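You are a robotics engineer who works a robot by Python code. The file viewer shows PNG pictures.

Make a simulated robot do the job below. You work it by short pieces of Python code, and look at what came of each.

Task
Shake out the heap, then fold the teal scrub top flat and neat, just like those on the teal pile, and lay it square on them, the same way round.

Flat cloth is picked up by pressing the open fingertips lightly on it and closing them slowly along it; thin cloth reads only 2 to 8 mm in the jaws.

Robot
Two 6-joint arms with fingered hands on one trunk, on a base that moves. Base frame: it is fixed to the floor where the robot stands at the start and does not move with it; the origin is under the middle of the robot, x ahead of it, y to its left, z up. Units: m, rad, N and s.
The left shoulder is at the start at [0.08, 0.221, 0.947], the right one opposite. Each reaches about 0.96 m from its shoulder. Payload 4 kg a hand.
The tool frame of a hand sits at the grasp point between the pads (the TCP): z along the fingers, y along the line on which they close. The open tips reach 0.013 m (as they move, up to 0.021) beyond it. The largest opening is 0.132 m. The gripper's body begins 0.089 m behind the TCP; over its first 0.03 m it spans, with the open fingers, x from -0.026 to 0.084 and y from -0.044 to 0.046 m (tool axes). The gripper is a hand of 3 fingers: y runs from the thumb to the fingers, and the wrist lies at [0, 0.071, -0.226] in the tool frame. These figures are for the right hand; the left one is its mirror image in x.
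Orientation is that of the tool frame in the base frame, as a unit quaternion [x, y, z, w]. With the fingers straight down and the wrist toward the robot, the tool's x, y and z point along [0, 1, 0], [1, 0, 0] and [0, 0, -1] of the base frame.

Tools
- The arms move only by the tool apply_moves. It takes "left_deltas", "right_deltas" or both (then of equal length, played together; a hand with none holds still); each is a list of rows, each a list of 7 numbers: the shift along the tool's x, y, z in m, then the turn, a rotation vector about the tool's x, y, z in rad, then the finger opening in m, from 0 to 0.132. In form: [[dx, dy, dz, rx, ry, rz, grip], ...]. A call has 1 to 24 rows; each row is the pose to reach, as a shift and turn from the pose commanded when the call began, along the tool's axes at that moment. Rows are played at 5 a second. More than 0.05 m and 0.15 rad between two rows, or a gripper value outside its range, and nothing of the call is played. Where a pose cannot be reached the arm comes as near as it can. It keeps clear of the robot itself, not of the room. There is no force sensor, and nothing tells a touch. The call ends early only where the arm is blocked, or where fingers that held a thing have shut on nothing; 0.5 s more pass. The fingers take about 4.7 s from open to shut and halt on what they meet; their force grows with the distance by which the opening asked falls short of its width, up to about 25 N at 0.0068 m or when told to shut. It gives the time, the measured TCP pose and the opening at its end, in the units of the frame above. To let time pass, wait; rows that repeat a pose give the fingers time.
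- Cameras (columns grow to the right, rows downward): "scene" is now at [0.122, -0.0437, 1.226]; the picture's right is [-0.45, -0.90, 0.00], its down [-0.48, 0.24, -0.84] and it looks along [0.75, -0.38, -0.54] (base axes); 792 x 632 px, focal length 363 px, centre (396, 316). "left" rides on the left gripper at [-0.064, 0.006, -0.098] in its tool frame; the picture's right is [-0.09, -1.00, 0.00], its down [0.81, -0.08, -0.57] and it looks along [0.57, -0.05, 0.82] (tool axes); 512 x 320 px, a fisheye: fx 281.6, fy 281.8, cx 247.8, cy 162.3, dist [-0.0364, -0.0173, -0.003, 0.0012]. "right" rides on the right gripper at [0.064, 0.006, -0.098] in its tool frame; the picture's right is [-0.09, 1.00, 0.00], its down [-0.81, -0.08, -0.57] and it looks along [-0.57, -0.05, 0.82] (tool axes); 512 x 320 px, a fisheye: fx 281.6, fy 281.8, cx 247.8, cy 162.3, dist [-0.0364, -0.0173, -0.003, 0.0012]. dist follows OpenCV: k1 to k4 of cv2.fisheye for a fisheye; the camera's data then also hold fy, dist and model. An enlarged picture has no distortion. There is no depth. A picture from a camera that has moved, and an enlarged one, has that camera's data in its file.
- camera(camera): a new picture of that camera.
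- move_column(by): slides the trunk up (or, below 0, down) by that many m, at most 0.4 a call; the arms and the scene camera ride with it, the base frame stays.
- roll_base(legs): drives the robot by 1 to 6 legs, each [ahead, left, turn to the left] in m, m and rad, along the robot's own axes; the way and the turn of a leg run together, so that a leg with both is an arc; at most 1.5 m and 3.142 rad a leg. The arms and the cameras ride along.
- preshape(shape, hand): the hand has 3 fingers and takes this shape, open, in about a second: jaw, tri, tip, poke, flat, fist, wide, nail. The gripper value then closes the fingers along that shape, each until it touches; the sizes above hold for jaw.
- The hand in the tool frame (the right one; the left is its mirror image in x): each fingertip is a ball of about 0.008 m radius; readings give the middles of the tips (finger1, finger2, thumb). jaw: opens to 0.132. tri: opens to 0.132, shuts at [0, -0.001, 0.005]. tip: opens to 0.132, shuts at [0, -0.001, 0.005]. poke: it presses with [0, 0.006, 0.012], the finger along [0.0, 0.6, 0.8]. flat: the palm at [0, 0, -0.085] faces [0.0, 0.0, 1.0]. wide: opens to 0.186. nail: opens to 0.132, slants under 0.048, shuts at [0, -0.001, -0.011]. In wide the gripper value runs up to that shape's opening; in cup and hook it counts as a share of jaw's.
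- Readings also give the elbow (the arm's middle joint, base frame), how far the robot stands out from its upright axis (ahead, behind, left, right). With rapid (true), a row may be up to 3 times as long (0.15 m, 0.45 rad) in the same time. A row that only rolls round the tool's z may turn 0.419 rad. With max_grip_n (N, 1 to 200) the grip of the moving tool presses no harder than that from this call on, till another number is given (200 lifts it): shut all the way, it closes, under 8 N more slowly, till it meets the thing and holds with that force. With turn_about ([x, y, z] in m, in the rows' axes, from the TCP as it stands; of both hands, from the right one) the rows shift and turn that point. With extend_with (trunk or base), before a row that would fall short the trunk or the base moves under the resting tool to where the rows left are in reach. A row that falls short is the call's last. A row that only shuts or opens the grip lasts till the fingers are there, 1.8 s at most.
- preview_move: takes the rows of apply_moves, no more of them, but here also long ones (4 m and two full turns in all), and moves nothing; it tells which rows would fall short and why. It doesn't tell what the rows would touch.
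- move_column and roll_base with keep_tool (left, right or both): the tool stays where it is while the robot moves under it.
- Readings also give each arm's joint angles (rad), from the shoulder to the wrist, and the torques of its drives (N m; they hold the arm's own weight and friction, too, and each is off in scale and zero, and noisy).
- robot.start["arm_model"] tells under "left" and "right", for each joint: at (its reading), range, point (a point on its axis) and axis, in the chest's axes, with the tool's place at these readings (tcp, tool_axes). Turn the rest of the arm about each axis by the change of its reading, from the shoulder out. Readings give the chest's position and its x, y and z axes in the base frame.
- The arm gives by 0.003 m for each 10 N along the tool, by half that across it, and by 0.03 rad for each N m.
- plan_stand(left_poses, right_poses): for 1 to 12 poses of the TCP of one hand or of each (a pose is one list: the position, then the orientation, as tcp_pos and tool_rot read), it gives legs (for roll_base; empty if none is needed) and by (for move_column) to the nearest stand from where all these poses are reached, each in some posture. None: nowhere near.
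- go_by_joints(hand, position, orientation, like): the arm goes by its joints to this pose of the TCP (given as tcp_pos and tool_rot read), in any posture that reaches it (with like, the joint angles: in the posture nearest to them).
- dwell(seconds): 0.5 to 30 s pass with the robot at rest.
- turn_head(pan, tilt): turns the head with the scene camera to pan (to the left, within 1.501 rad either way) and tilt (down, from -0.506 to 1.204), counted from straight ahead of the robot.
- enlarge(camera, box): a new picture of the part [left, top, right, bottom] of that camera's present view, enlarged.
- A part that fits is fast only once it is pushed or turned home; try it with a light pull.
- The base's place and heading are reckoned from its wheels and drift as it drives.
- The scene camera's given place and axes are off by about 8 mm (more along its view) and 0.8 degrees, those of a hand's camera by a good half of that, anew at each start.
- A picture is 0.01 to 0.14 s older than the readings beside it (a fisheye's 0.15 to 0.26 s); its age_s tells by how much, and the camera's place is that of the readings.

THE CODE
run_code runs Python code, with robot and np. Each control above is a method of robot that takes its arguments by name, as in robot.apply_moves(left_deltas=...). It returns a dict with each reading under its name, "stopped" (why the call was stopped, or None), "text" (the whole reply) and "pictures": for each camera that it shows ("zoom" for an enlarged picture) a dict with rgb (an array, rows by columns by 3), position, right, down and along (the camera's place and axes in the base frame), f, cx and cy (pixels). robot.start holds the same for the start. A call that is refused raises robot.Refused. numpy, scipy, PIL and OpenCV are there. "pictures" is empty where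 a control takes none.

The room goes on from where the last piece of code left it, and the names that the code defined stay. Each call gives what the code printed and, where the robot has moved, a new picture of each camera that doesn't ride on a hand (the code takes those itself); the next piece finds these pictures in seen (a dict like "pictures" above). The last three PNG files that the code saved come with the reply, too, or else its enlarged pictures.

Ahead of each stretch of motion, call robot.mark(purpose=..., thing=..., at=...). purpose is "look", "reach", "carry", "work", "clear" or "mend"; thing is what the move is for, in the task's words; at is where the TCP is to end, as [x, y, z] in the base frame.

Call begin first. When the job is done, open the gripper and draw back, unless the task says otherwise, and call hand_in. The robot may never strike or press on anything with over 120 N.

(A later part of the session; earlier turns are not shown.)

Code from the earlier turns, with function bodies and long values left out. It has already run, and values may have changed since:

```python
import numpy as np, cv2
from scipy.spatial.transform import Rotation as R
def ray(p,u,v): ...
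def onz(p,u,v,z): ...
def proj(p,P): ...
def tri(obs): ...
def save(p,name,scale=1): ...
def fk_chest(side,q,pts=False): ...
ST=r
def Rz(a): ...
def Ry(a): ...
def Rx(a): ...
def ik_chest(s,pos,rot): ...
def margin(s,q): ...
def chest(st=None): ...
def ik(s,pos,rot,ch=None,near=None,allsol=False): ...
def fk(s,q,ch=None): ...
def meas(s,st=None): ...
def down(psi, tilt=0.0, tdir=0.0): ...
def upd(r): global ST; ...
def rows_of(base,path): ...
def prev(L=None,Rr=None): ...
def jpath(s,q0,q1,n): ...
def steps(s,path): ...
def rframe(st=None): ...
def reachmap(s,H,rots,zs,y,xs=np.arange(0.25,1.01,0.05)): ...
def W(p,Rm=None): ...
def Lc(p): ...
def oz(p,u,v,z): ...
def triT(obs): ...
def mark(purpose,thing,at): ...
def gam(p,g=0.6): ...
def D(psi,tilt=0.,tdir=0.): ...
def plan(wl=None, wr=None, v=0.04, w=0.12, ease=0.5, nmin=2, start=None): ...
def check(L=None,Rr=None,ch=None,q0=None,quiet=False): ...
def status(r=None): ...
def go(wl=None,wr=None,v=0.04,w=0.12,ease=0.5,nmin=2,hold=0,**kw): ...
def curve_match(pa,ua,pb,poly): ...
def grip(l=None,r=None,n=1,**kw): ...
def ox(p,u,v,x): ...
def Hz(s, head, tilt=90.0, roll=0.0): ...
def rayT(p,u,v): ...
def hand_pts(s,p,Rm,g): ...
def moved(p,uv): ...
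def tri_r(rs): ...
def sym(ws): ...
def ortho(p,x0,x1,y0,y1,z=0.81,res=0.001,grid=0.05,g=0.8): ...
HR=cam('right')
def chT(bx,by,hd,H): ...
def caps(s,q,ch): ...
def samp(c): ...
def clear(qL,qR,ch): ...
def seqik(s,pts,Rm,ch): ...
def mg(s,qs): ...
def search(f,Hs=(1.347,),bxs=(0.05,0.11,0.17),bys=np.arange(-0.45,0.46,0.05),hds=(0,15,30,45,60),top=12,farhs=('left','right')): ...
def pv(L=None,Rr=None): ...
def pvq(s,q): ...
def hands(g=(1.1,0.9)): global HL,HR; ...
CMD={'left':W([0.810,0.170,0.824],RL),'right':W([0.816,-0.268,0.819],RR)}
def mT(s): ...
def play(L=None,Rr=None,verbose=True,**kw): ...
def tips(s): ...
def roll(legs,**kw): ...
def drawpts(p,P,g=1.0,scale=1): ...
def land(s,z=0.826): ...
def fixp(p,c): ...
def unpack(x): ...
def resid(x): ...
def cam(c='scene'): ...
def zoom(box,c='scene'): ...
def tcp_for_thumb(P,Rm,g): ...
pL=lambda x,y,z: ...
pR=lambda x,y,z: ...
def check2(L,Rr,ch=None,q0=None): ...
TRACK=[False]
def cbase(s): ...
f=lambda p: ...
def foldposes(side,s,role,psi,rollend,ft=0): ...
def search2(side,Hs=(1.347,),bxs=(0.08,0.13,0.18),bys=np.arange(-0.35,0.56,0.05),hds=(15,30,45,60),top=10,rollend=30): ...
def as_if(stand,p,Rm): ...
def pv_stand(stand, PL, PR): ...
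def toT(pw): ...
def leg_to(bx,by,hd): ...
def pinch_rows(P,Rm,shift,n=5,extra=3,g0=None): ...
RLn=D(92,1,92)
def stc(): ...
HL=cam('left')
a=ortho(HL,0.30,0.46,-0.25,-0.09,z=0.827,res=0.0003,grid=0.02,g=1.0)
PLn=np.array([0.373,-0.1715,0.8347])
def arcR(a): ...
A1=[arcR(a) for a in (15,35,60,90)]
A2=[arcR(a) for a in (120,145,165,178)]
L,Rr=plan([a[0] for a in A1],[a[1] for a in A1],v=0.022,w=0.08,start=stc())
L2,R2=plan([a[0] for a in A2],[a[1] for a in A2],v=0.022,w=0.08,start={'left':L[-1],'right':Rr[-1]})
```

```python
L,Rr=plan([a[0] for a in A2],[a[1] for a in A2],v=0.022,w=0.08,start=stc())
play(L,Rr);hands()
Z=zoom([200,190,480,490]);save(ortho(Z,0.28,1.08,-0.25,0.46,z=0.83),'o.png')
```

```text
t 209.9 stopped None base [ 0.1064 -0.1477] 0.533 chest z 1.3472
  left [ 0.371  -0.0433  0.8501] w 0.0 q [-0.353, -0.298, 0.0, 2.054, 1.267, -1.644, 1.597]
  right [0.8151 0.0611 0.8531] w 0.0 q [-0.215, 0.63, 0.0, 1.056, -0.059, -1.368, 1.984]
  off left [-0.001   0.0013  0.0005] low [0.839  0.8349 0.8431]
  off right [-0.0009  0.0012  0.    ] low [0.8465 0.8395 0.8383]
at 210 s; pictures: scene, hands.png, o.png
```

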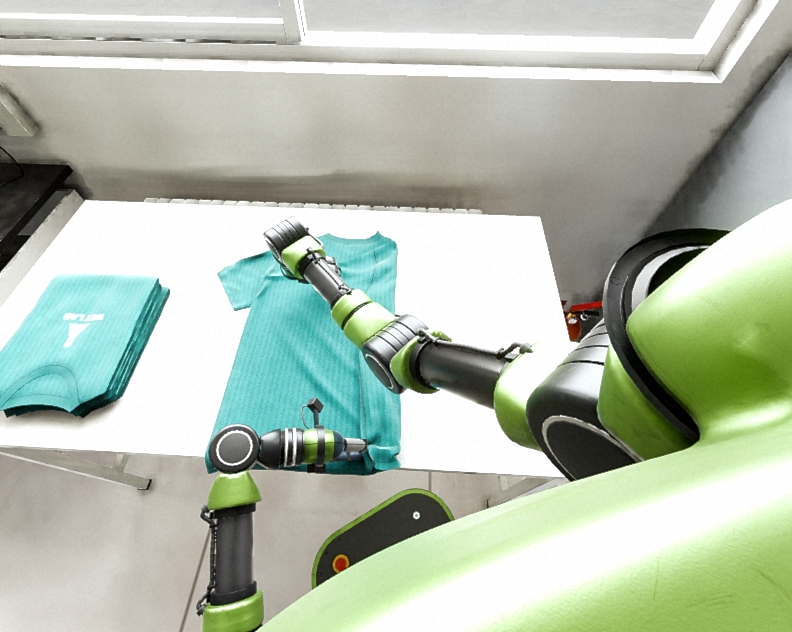

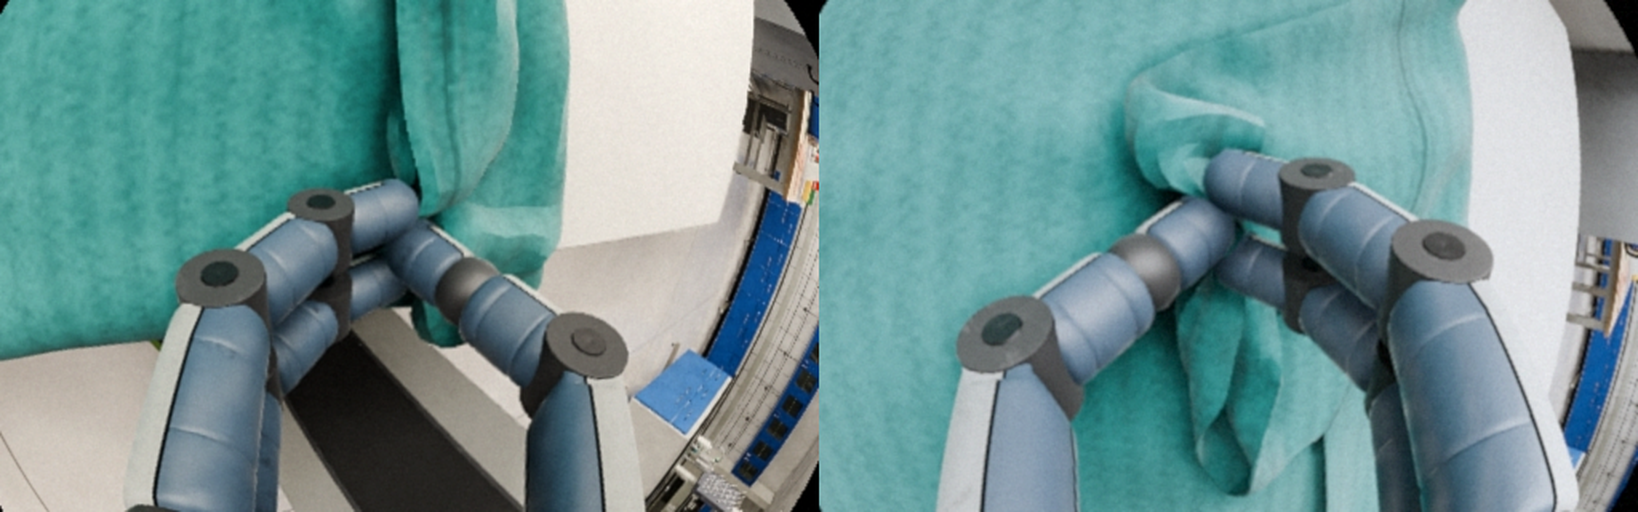

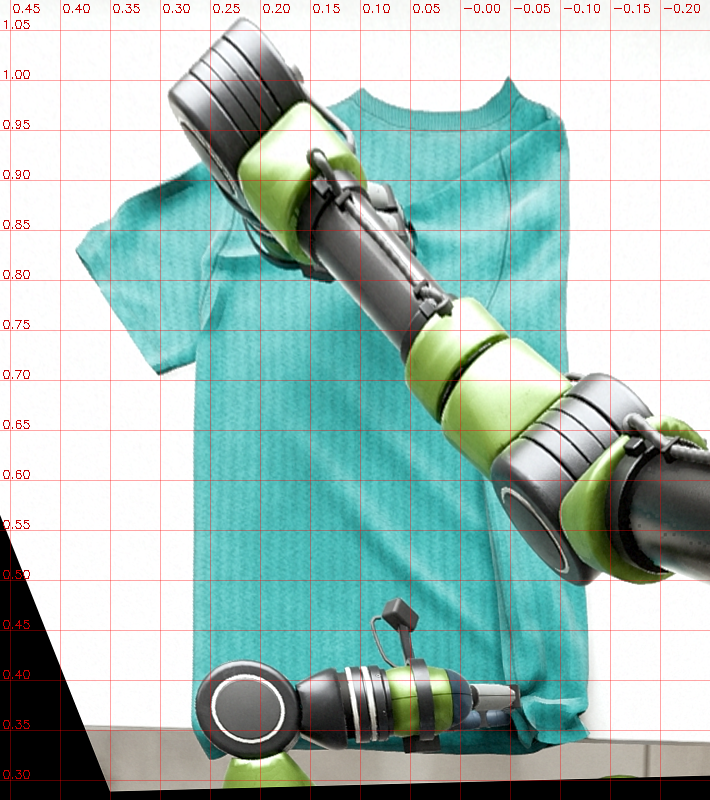

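```python
Qn=R.from_rotvec([-np.radians(42),0,0]).as_matrix()@D(92,10,0)
L,_=plan([([0.370,-0.025,0.858],None,0.0),([0.368,-0.003,0.852],Qn,0.0)],None,v=0.012,w=0.06,start=stc())
if check2(L,None):
    play(L,None);hands()
    Z=zoom([200,190,480,490]);save(ortho(Z,0.28,1.08,-0.25,0.46,z=0.83),'o.png')
    Zs=zoom([300,380,430,490]);save(gam(Zs,0.8),'z0.png')
```

```text
left rows 6 bad [] margin 0.17 maxdq 0.06 elbow z 9.00 q [-0.12 -0.25  0.    1.92  1.47 -1.83  1.53]
  clearance arms/trunk [0.0989 0.0226]
t 212.3 stopped None base [ 0.1064 -0.1477] 0.533 chest z 1.3472
  left [ 0.3673 -0.0017  0.8523] w 0.0 q [-0.12, -0.258, 0.0, 1.929, 1.461, -1.838, 1.527]
  right [0.8151 0.061  0.853 ] w 0.0 q [-0.215, 0.63, 0.0, 1.058, -0.059, -1.368, 1.984]
  off left [-0.0007  0.0013  0.0003] low [0.8411 0.8374 0.8456]
at 212 s; pictures: scene, hands.png, o.png, z0.png
```

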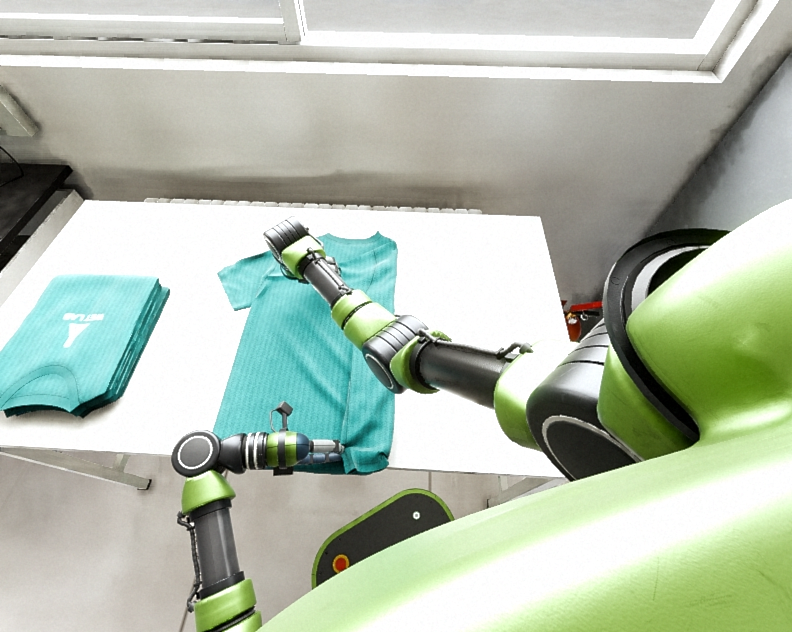

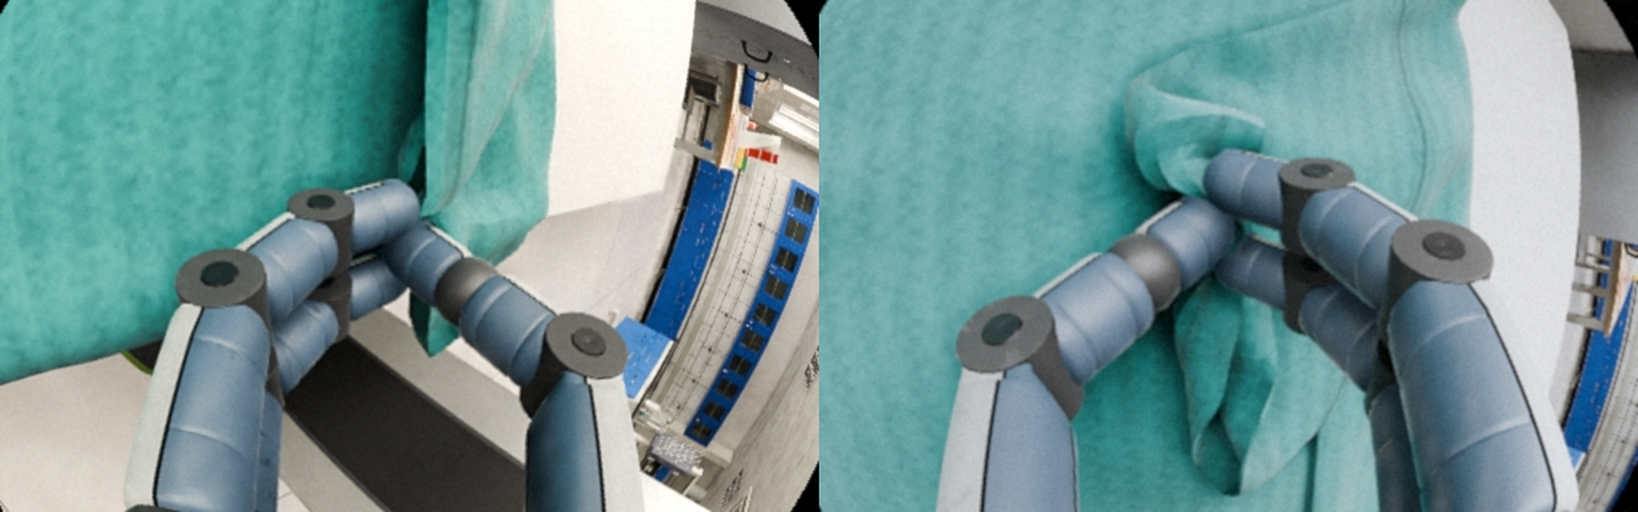

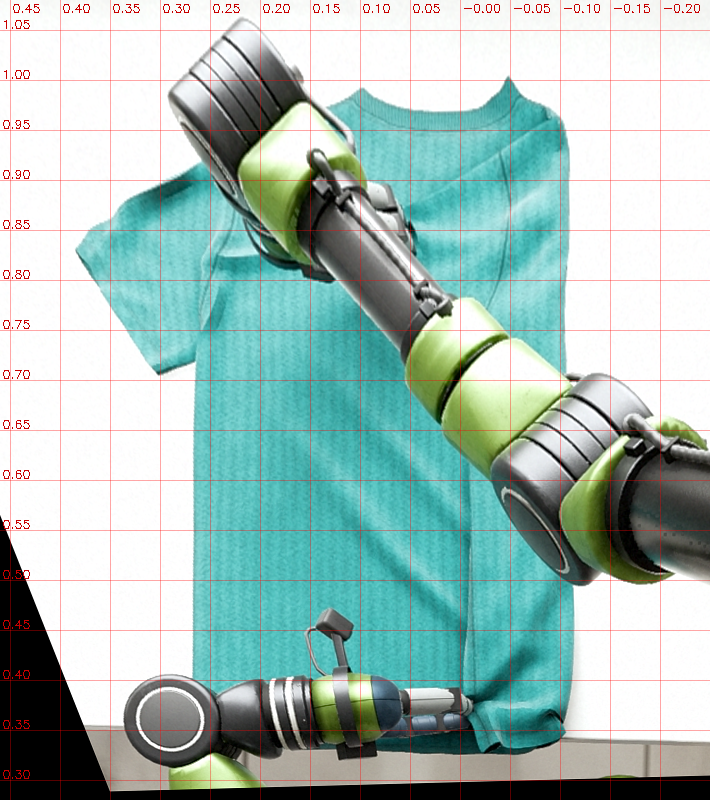

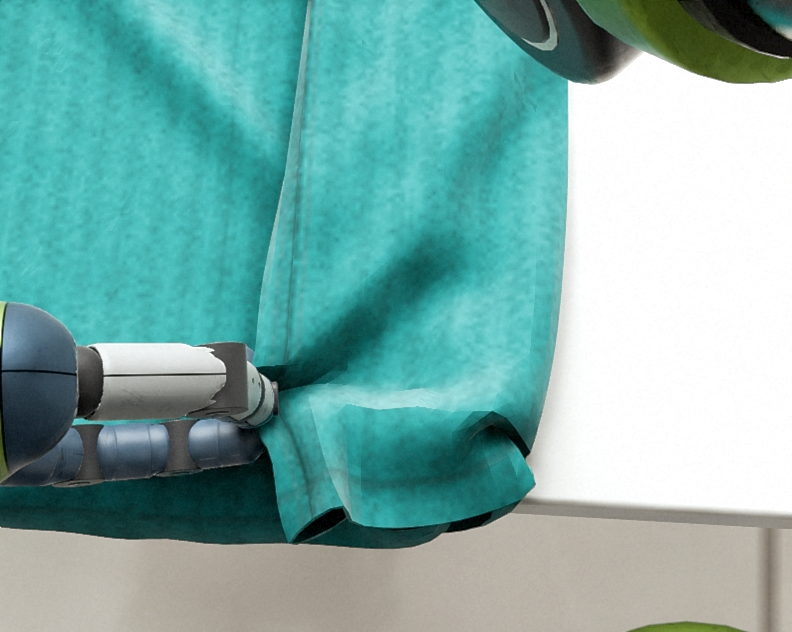

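```python
mark('clear','right side of the scrub top',[0.80,0.12,0.92])
L,Rr=plan([([0.361,-0.003,0.851],Qn,0.0)],[([0.815,0.063,0.851],None,0.0)],v=0.012,nmin=1,start=stc());play(L,Rr,verbose=False)
grip(l=0.022,r=0.026)
print(tips('left'),tips('right'))
hands()
Zs=zoom([300,380,430,490]);save(gam(Zs,0.8),'z0.png')
```

```text
t 214.2 stopped None base [ 0.1064 -0.1477] 0.533 chest z 1.3472
  left [ 0.3605 -0.0031  0.851 ] w 0.0218 q [-0.115, -0.276, 0.0, 1.939, 1.459, -1.841, 1.52]
  right [0.8138 0.0639 0.8509] w 0.0265 q [-0.22, 0.634, 0.0, 1.044, -0.061, -1.36, 1.99]
[[ 0.3715  0.0094  0.8354]
 [ 0.3493  0.0071  0.8327]
 [ 0.3622 -0.0204  0.8613]] [[0.8287 0.0485 0.8629]
 [0.808  0.0405 0.8551]
 [0.8135 0.0806 0.8344]]
at 214 s; pictures: scene, hands.png, z0.png
```

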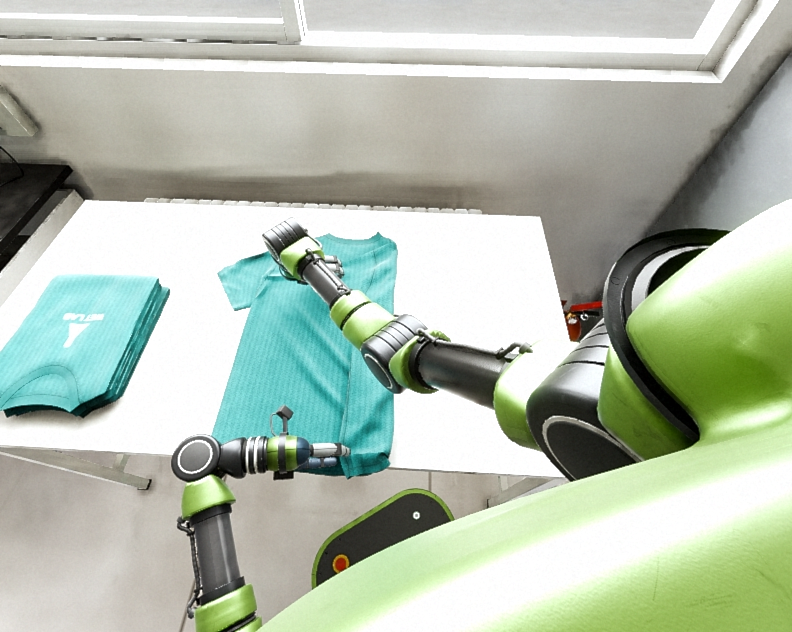

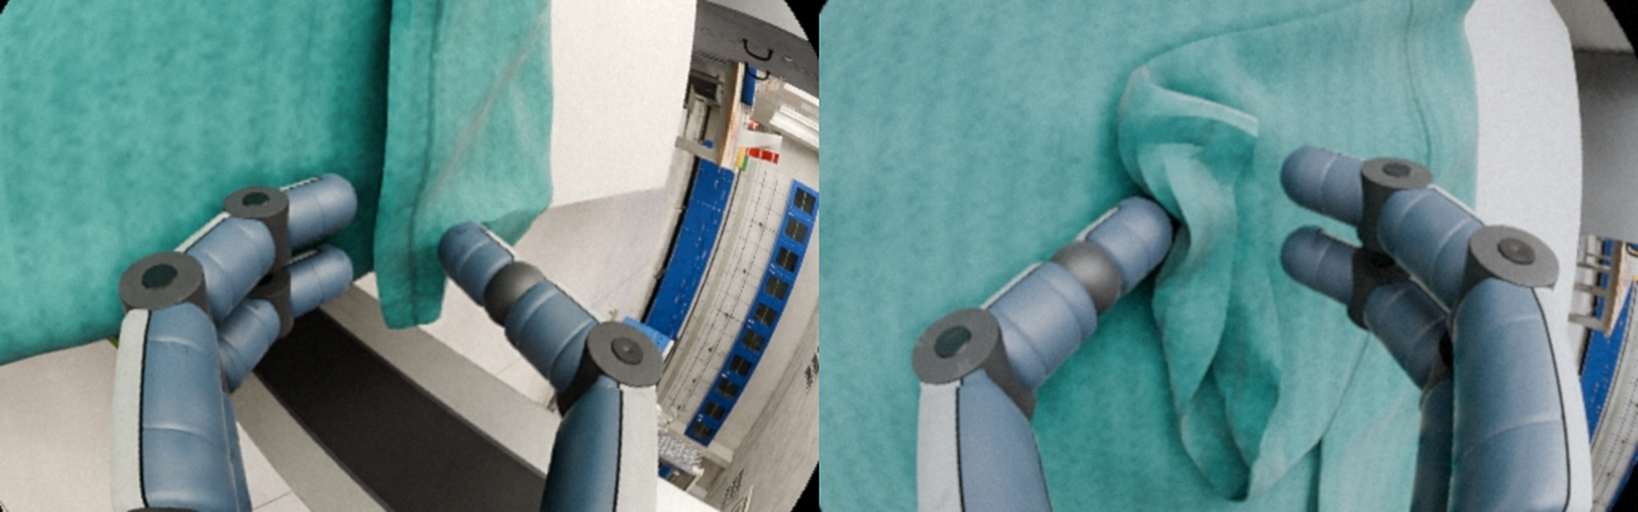

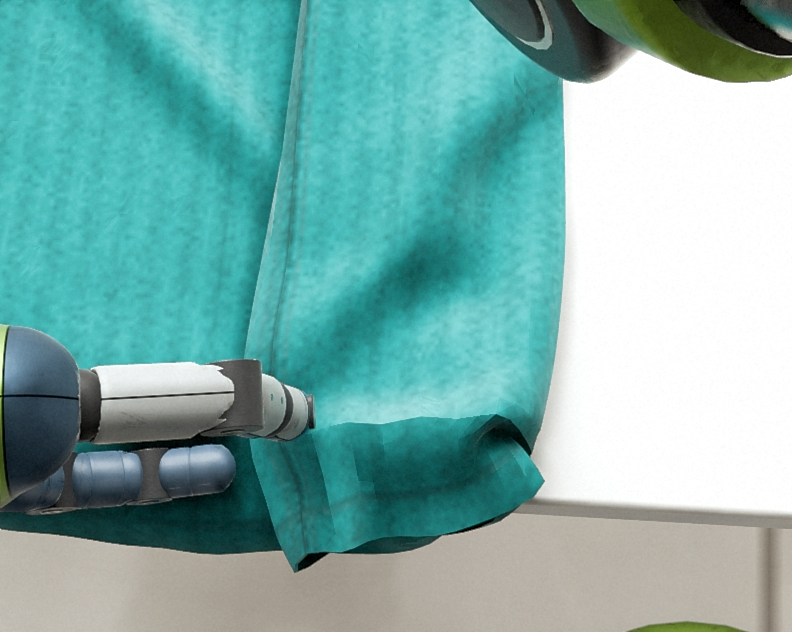

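```python
save(ortho(HR,0.68,0.92,-0.08,0.16,z=0.835,res=0.0003,grid=0.02,g=0.9),'o.png')
```

```text
at 214 s; pictures: o.png
```

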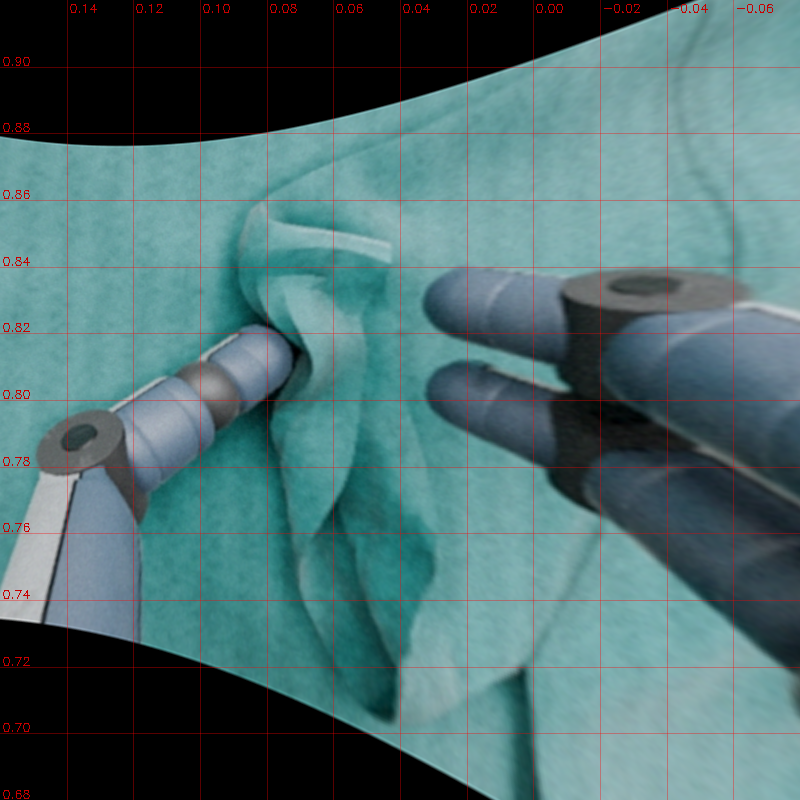

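```python
mark('work','brush the right sleeve flat',[0.83,0.14,0.86])
Qs=R.from_rotvec([np.radians(16),0,0]).as_matrix()@D(-92,8,0);g=0.026
def tcp_for_fing(P,Rm,g):
    t=np.array([Rm@[a,g/2+0.008,0.005] for a in (0.012,-0.012)]);m=t.mean(0);m[2]=t[:,2].min()
    return np.array(P,float)+[0,0,0.008]-m
pf=lambda x,y,z:tcp_for_fing([x,y,z],Qs,g)
Qm=R.from_rotvec([np.radians(-8),0,0]).as_matrix()@D(-88,16,0)
wr=[([0.82,0.052,0.862],Qm,g),(pf(0.828,0.024,0.834),Qs,g),(pf(0.826,0.075,0.834),Qs,g),(pf(0.822,0.12,0.838),Qs,g),(pf(0.81,0.135,0.875),Qs,g),([0.70,0.02,0.95],D(-100,25,20),g)]
pl=Lc(CMD['left'][0])
wl=[(pl+[0.002,0.012,0.014],None,0.022),(pl+[0.008,0.03,0.04],R.from_rotvec([-0.35,0,0]).as_matrix()@D(98,10,0),0.022),([0.39,0.08,0.905],D(110,12,0),0.025),([0.40,0.12,0.91],D(118,12,20),0.025),([0.41,0.16,0.915],D(122,12,20),0.025),([0.44,0.24,0.925],D(128,14,20),0.03)]
L,Rr=plan(wl,wr,v=0.025,w=0.1,start=stc())
if check2(L,Rr):
    play(L,Rr);TRACK[0]=False;hands()
```

```text
left rows 30 bad [] margin 0.13 maxdq 0.08 elbow z 9.00 q [ 0.07  0.01  0.    2.17  0.78 -1.79  1.88]
right rows 30 bad [] margin 0.50 maxdq 0.11 elbow z 0.98 q [-0.07  0.1   0.    2.06  0.42 -1.27  2.27]
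  clearance arms/trunk [0.1434 0.0155]
t 221.4 stopped None base [ 0.1064 -0.1477] 0.533 chest z 1.3472
  left [0.4386 0.2402 0.9248] w 0.0281 q [0.073, 0.003, 0.0, 2.183, 0.787, -1.799, 1.888]
  right [0.6993 0.0213 0.95  ] w 0.0257 q [-0.075, 0.101, 0.0, 2.072, 0.407, -1.274, 2.278]
  off left [-0.0014  0.0002 -0.0002] low [0.9114 0.9069 0.9133]
  off right [-0.0007  0.0013 -0.    ] low [0.9383 0.9287 0.9429]
at 221 s; pictures: scene, hands.png
```

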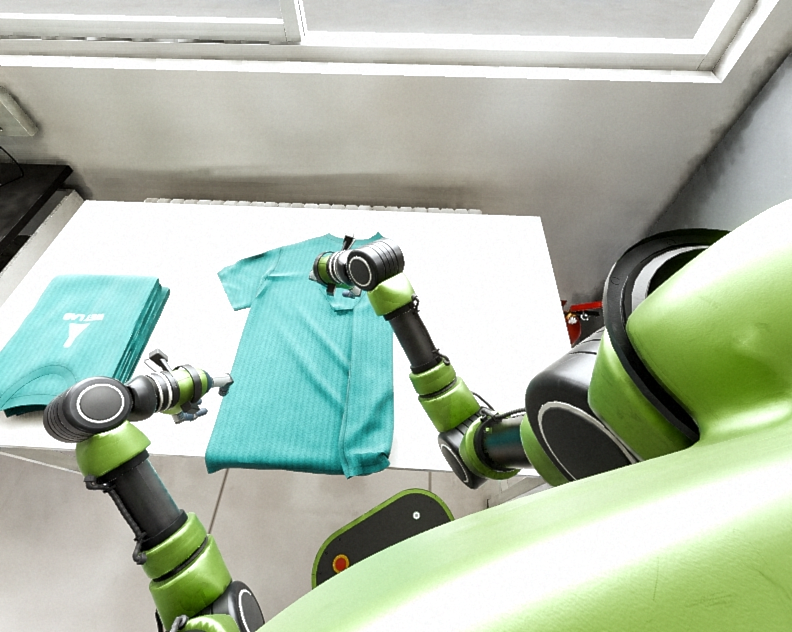

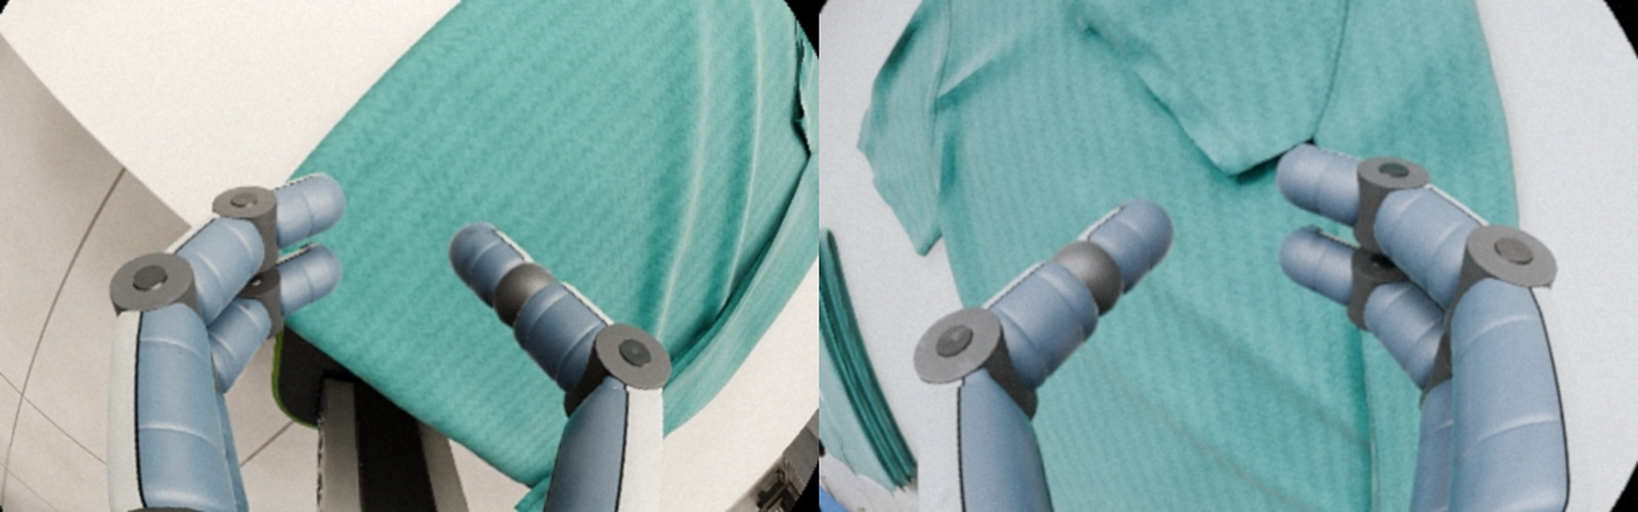

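```python
standL=(0.105,0.21,-31)
mark('reach','left hem corner and left sleeve',[0.373,0.24,0.84])
hR=toT(as_if(standL,[0.378,0.232,0.895],D(-95,3,0)));hL=toT(as_if(standL,[0.80,0.35,0.935],D(110,14,0)))
print(hL[0],hR[0])
L,Rr=plan([(hL[0],hL[1],0.028)],[(hR[0],hR[1],0.032)],v=0.035)
if check2(L,Rr):
    play(L,Rr)
    roll([leg_to(*standL)])
    upd(robot.turn_head(pan=0.5,tilt=1.0))
    S9=cam();save(ortho(S9,0.28,1.08,-0.25,0.5,z=0.828),'o.png');hands()
```

```text
[0.3145 0.53   0.935 ] [0.2171 0.1027 0.895 ]
left rows 15 bad [] margin 0.21 maxdq 0.05 elbow z 9.00 q [ 0.67  0.25  0.    1.89  0.72 -1.68  1.96]
right rows 15 bad [] margin 0.28 maxdq 0.09 elbow z 0.97 q [-1.08  0.    0.    2.12  0.52 -1.61  2.34]
  clearance arms/trunk [ 0.0255 -0.0268]
t 225.8 stopped None base [ 0.1064 -0.1477] 0.533 chest z 1.3472
  left [0.316  0.5308 0.9369] w 0.0265 q [0.67, 0.255, 0.0, 1.899, 0.717, -1.686, 1.958]
  right [0.2171 0.1028 0.8952] w 0.0304 q [-1.089, 0.0, 0.0, 2.128, 0.518, -1.616, 2.346]
  off left [0.0015 0.0009 0.0019] low [0.9255 0.9186 0.9259]
  off right [-0.      0.      0.0002] low [0.8818 0.8811 0.8828]
t 229.0 stopped None base [0.1076 0.213 ] -0.524 chest z 1.3472
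  left [0.7955 0.3614 0.9369] w 0.0265 q [0.67, 0.253, 0.0, 1.901, 0.716, -1.686, 1.958]
  right [0.3744 0.2372 0.8953] w 0.0304 q [-1.087, -0.002, 0.0, 2.129, 0.52, -1.618, 2.346]
at 231 s; pictures: scene, o.png, hands.png
```

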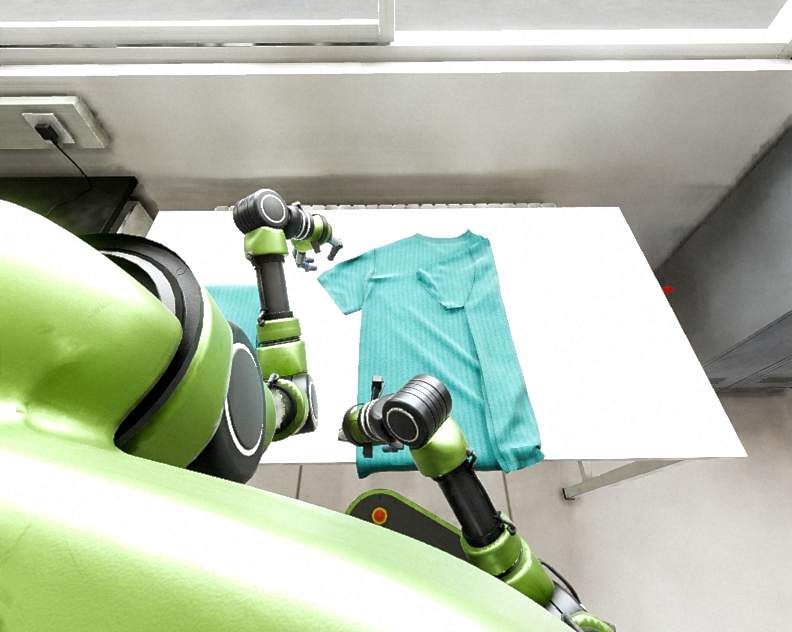

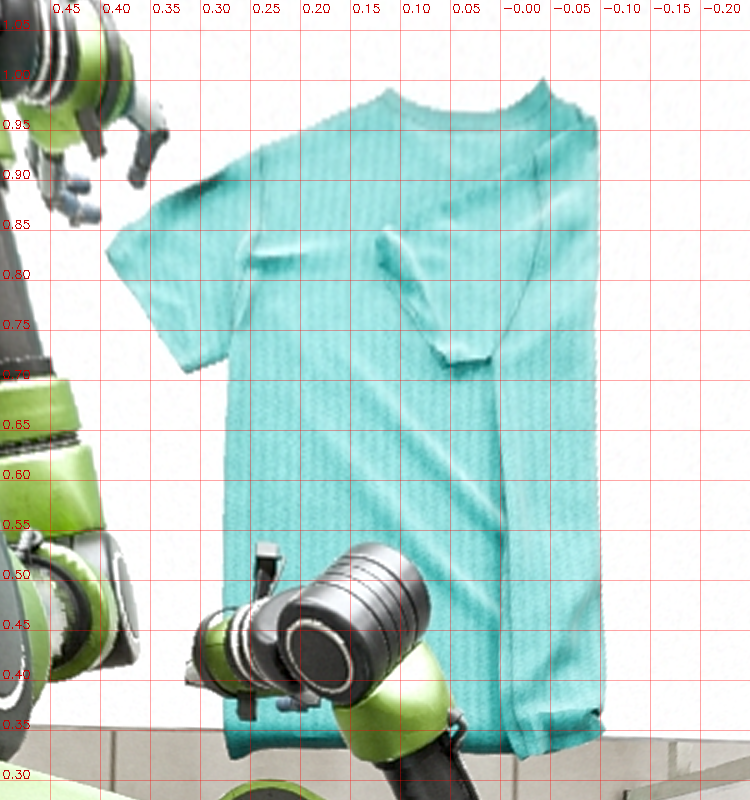

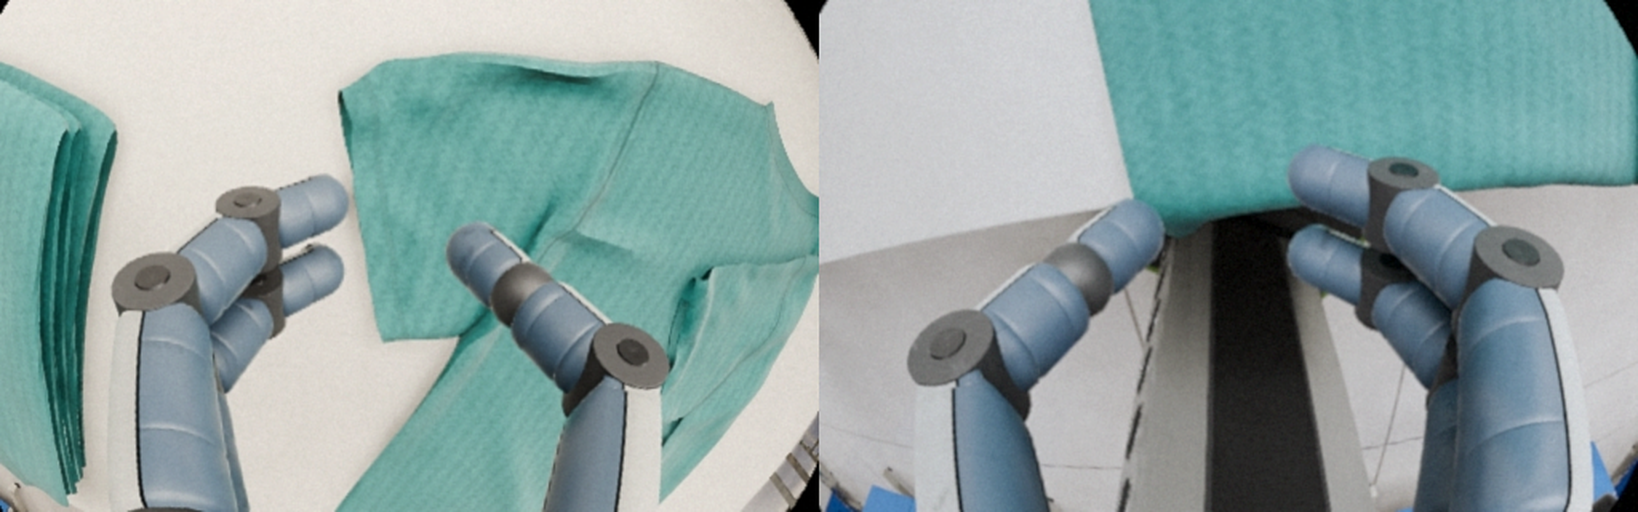

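```python
a=ortho(HR,0.30,0.48,0.17,0.35,z=0.826,res=0.0003,grid=0.02,g=0.9)
b=ortho(HL,0.69,0.93,0.20,0.44,z=0.827,res=0.0004,grid=0.02,g=1.0)
save(np.hstack([b[:600,:600],a[:600,:600]]),'o.png',1.3)
```

```text
at 231 s; pictures: o.png
```

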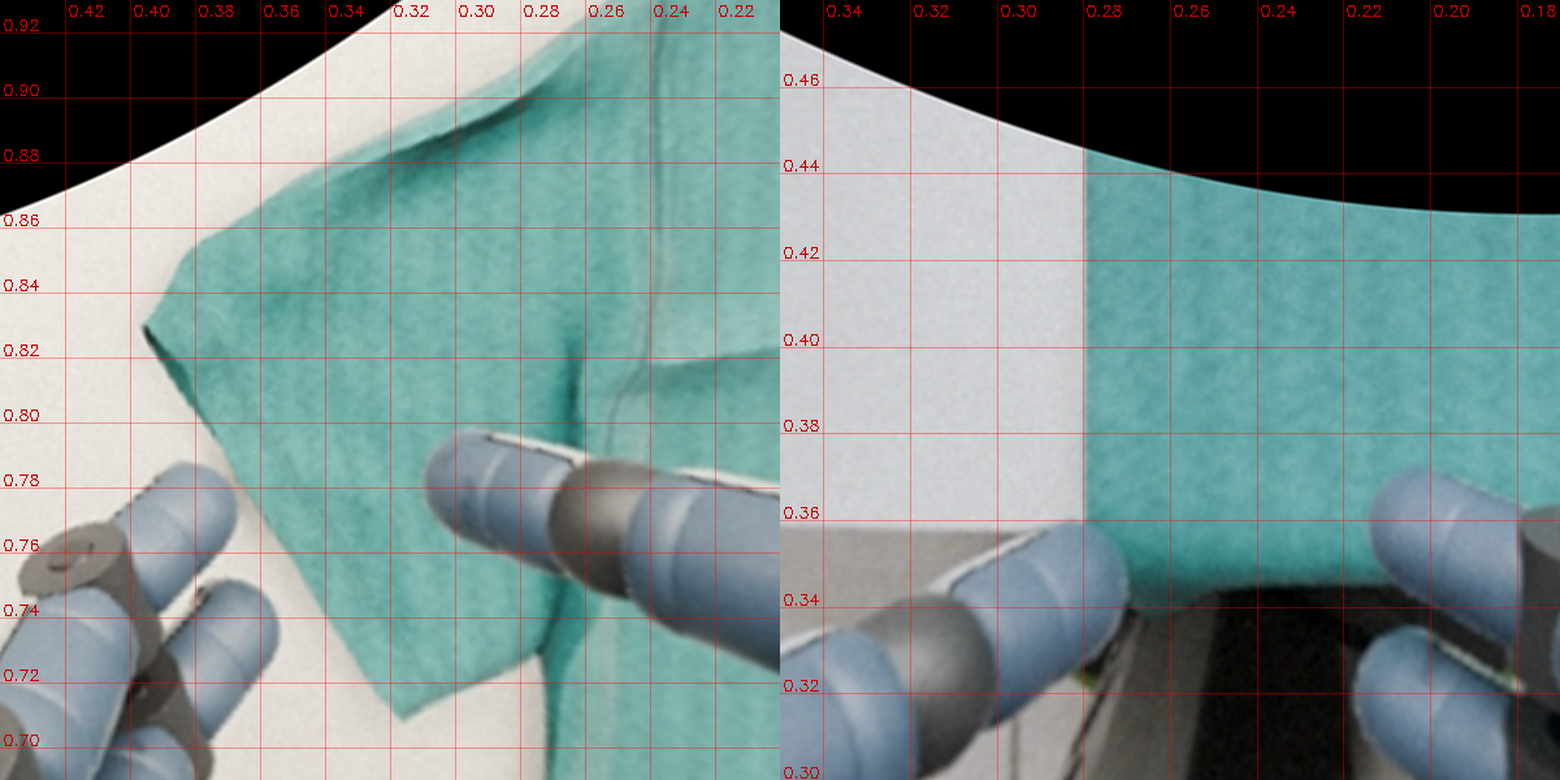

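```python
RRn=D(-92,1,-92);RLf=D(115,1,115)
PRn=np.array([0.383,0.2485,0.8347]);PLf=np.array([0.816,0.355,0.8350])
L,Rr=plan([(PLf+[0,0,0.025],RLf,0.028),(PLf,RLf,0.028)],[(PRn+[0,0,0.018],RRn,0.032),(PRn,RRn,0.032)],v=0.025)
if check2(L,Rr):
    play(L,Rr);TRACK[0]=True
    hands();save(np.hstack([gam(HL,1.1),gam(HR,0.9)]),'h0.png',1.6)
    play(pinch_rows(PLf,RLf,[0.005,-0.011,0],n=6),pinch_rows(PRn,RRn,[0,-0.009,0],n=6))
    print(ST['left_fingertips'],ST['right_fingertips']);hands()
```

```text
left rows 5 bad [] margin 0.34 maxdq 0.12 elbow z 1.00 q [ 0.62  0.36  0.    1.47  0.64 -1.57  1.99]
right rows 5 bad [] margin 0.40 maxdq 0.05 elbow z 9.00 q [-1.08  0.02  0.    1.92  0.55 -1.52  2.25]
  clearance arms/trunk [ 0.0235 -0.0269]
t 232.2 stopped None base [0.1076 0.213 ] -0.524 chest z 1.3474
  left [0.8159 0.3547 0.8366] w 0.0265 q [0.625, 0.36, 0.0, 1.482, 0.637, -1.578, 1.993]
  right [0.3822 0.248  0.8359] w 0.0304 q [-1.087, 0.014, 0.0, 1.932, 0.545, -1.524, 2.265]
  off left [-0.0001 -0.0003  0.0016] low [0.8244 0.8243 0.8238]
  off right [-0.0008 -0.0005  0.0012] low [0.8233 0.823  0.8229]
t 234.7 stopped None base [0.1076 0.213 ] -0.524 chest z 1.3472
  left [0.8213 0.344  0.8368] w 0.0 q [0.602, 0.37, 0.0, 1.468, 0.63, -1.56, 2.007]
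  right [0.3833 0.2397 0.8359] w 0.0 q [-1.066, 0.005, 0.0, 1.944, 0.552, -1.536, 2.25]
  off left [ 0.0003 -0.      0.0018] low [0.8229 0.8233 0.8241]
  off right [0.0003 0.0002 0.0012] low [0.8223 0.8233 0.8238]
[[-0.0126, 0.0064, 0.0061], [0.012, 0.0048, 0.0055], [-0.0003, -0.0067, 0.0046]] [[0.0122, 0.0027, 0.0057], [-0.0121, 0.0033, 0.0047], [-0.0001, -0.0082, 0.0039]]
at 235 s; pictures: scene, h0.png, hands.png
```

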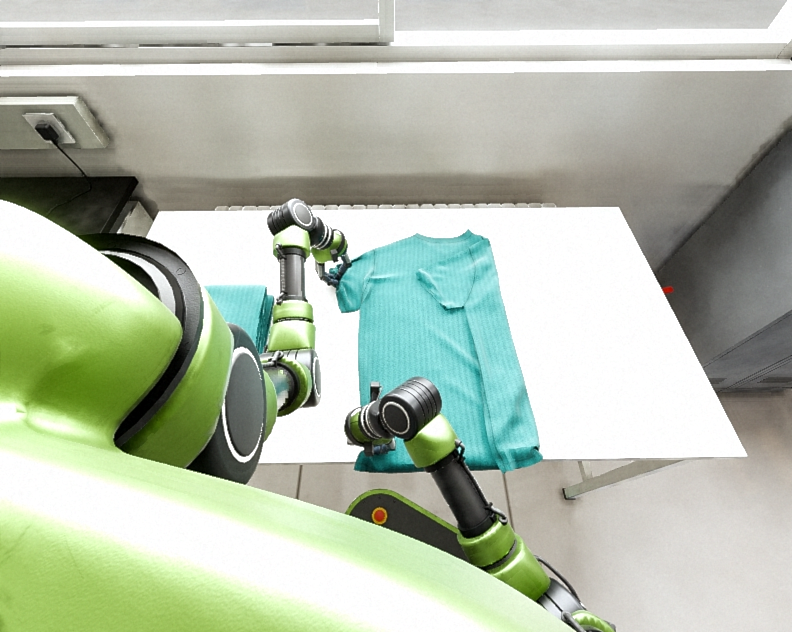

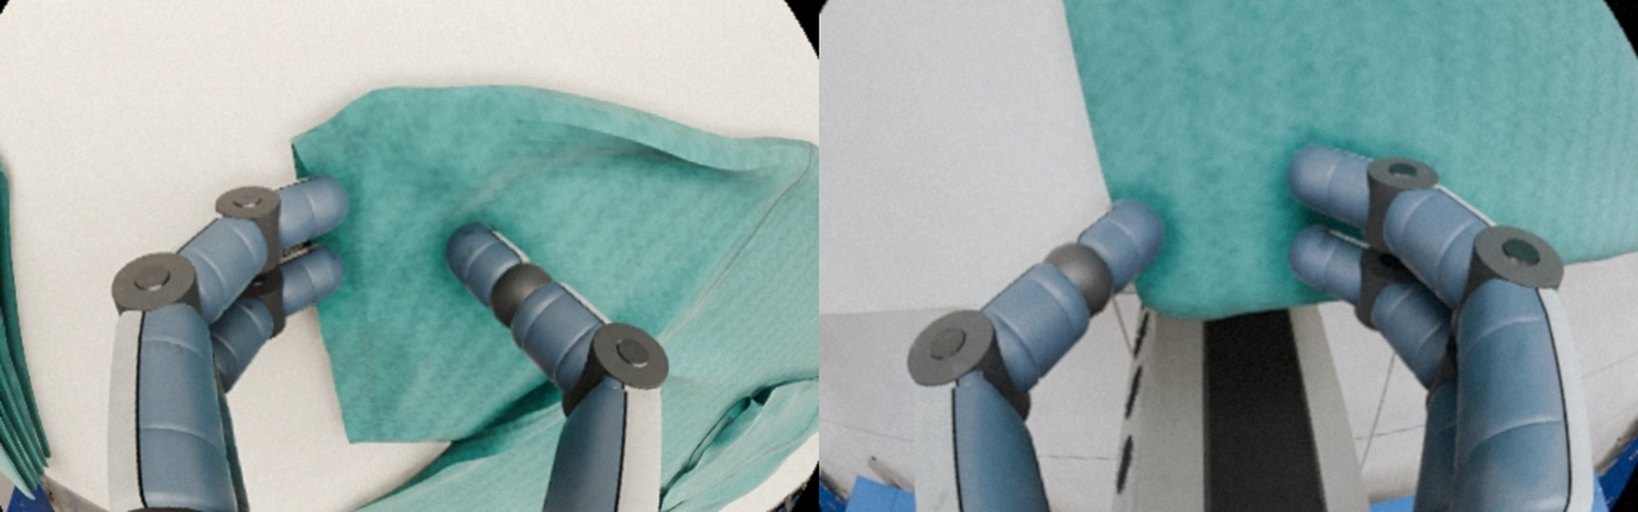

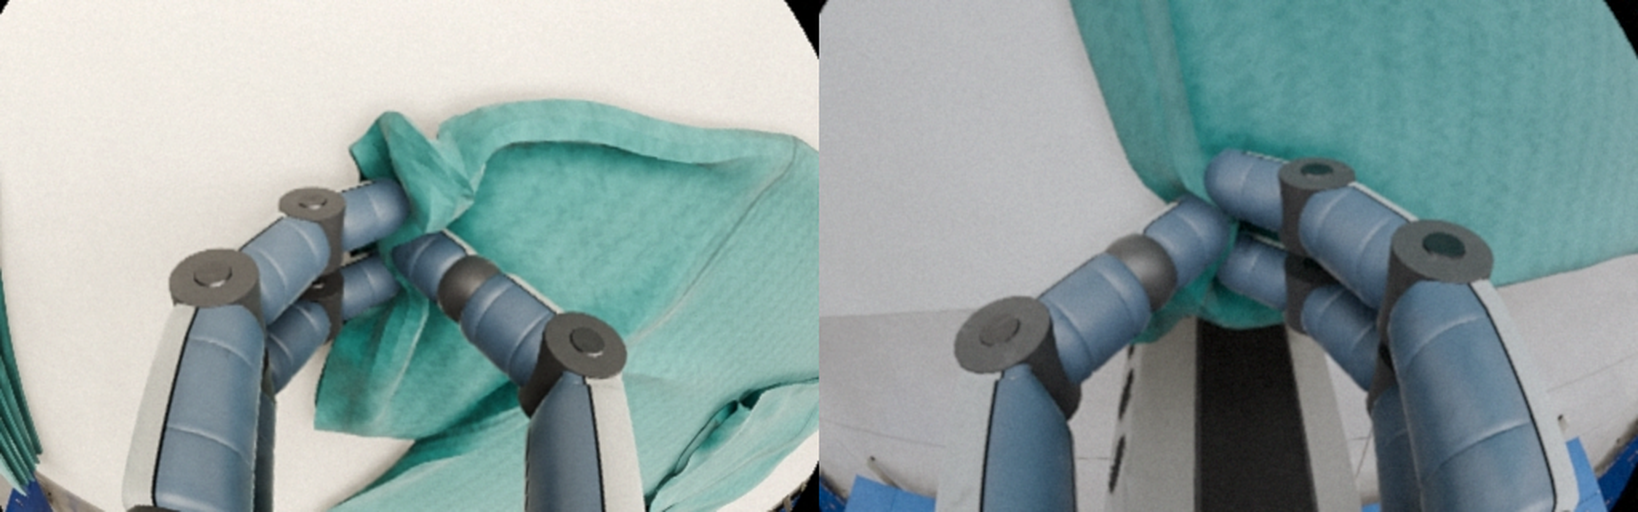

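```python
mark('work','fold the left side of the scrub top in',[0.82,0.01,0.855])
def arcL(a):
    t=a/180;a=np.radians(a);roll_=np.radians(32)*t**1.3
    Q=R.from_rotvec([roll_,0,0]).as_matrix();Qn=R.from_rotvec([roll_*1.2,0,0]).as_matrix()
    n=([0.383-0.006*t,0.169+0.0705*np.cos(a),0.836+0.055*np.sin(a)+0.015*t],Qn@D(-92,1+9*min(1,3*t),0),0.0)
    f=([0.821,0.177+0.167*np.cos(a),0.8365+0.135*np.sin(a)+0.014*t],Q@D(115-30*t,1+24*min(1,2*t),0),0.0)
    return f,n
A1=[arcL(a) for a in (15,35,60,90,120,145,165,178)]
L,Rr=plan([a[0] for a in A1],[a[1] for a in A1],v=0.022,w=0.08,start=stc())
if check2(L,Rr):
    play(L,Rr);print(ST['left_fingertips'],ST['right_fingertips']);hands()
    Z=zoom([320,200,580,490]);save(ortho(Z,0.28,1.08,-0.2,0.35,z=0.83),'o.png')
```

```text
left rows 22 bad [] margin 0.36 maxdq 0.11 elbow z 1.01 q [-0.21  0.66  0.    1.   -0.06 -1.33  1.98]
right rows 22 bad [] margin 0.30 maxdq 0.06 elbow z 9.00 q [-0.26 -0.26  0.    1.96  1.39 -1.7   1.56]
  clearance arms/trunk [ 0.0382 -0.0244]
t 239.8 stopped None base [0.1076 0.213 ] -0.524 chest z 1.3472
  left [0.8207 0.0092 0.8548] w 0.0 q [-0.208, 0.646, 0.0, 1.031, -0.058, -1.347, 1.981]
  right [0.3764 0.0979 0.8528] w 0.0 q [-0.26, -0.265, 0.0, 1.976, 1.384, -1.7, 1.571]
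  off left [-0.0003 -0.0009 -0.0003] low [0.8489 0.8414 0.8397]
  off right [-0.0007 -0.0006  0.    ] low [0.8401 0.8377 0.8453]
[[-0.0115, 0.0048, 0.0054], [0.012, 0.0048, 0.0055], [-0.0003, -0.0067, 0.0046]] [[0.0122, 0.0027, 0.0057], [-0.0121, 0.0033, 0.0047], [-0.0004, -0.0065, 0.0044]]
at 240 s; pictures: scene, hands.png, o.png
```

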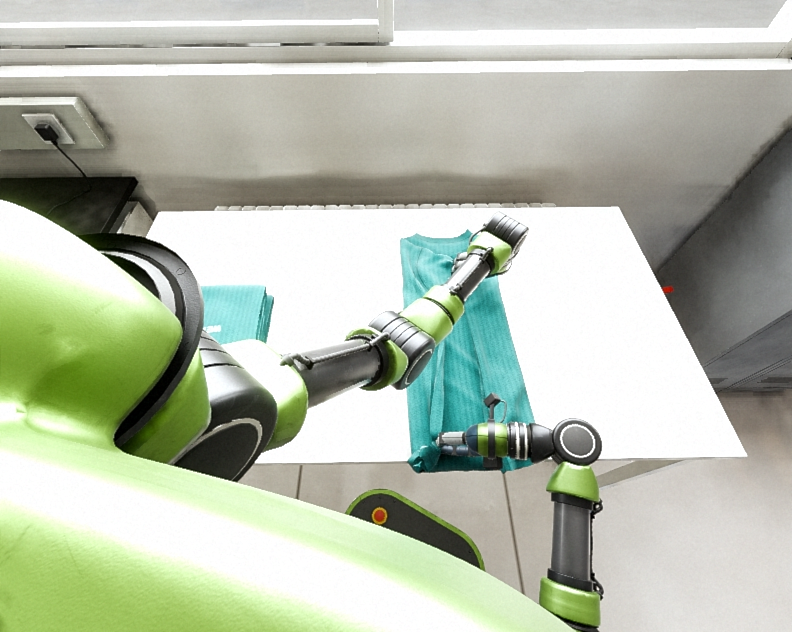

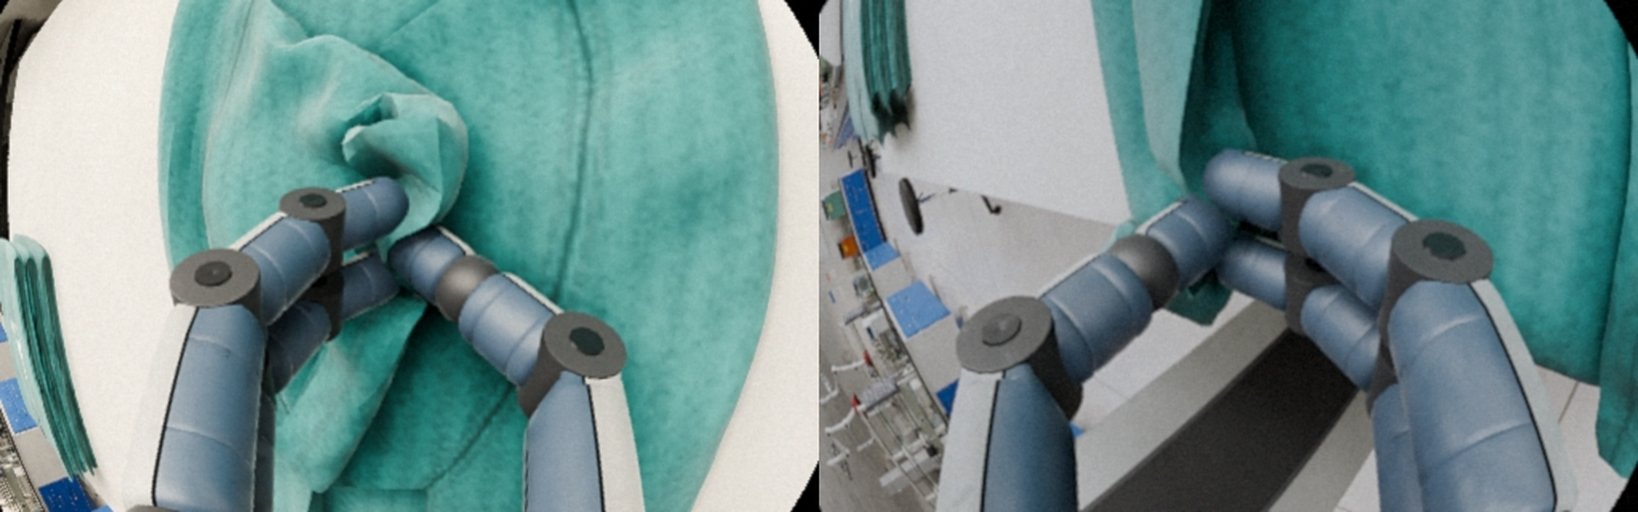

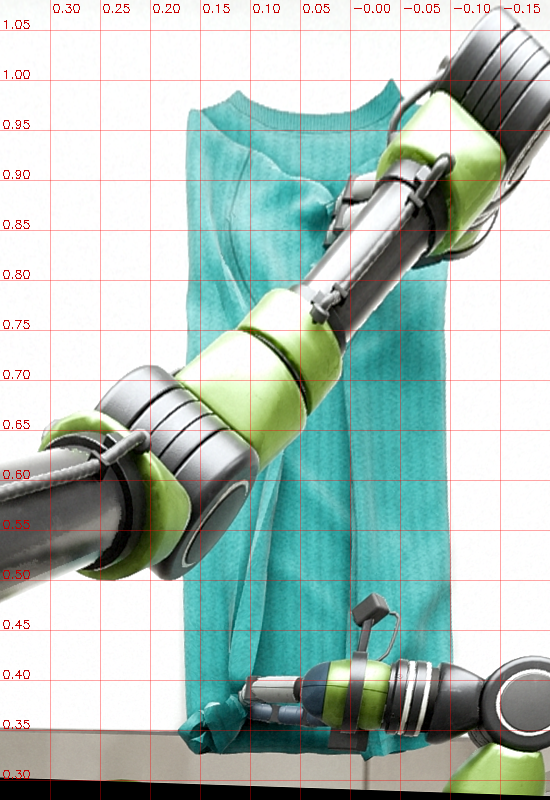

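```python
status()
p=cam('scene')
save(gam(p['rgb']),'scene.png') if False else None
import inspect
```

```text
t 239.8 stopped None base [0.1076 0.213 ] -0.524 chest z 1.3472
  left [0.8207 0.0092 0.8548] w 0.0 q [-0.208, 0.646, 0.0, 1.031, -0.058, -1.347, 1.981]
  right [0.3764 0.0979 0.8528] w 0.0 q [-0.26, -0.265, 0.0, 1.976, 1.384, -1.7, 1.571]
at 240 s; pictures: none, as the robot has not moved
```

```python
p=cam('scene');save(gam(p,0.8),'scene.png',1.5)
save(ortho(p,0.28,1.08,-0.2,0.32,z=0.83,res=0.0008),'o.png')
hands()
print(tips('left'),tips('right'))
```

```text
[[0.8337 0.0125 0.8569]
 [0.8125 0.0193 0.8494]
 [0.8224 0.0057 0.8477]] [[0.3893 0.0976 0.8481]
 [0.3652 0.0998 0.8457]
 [0.377  0.1057 0.8533]]
at 240 s; pictures: scene.png, o.png, hands.png
```

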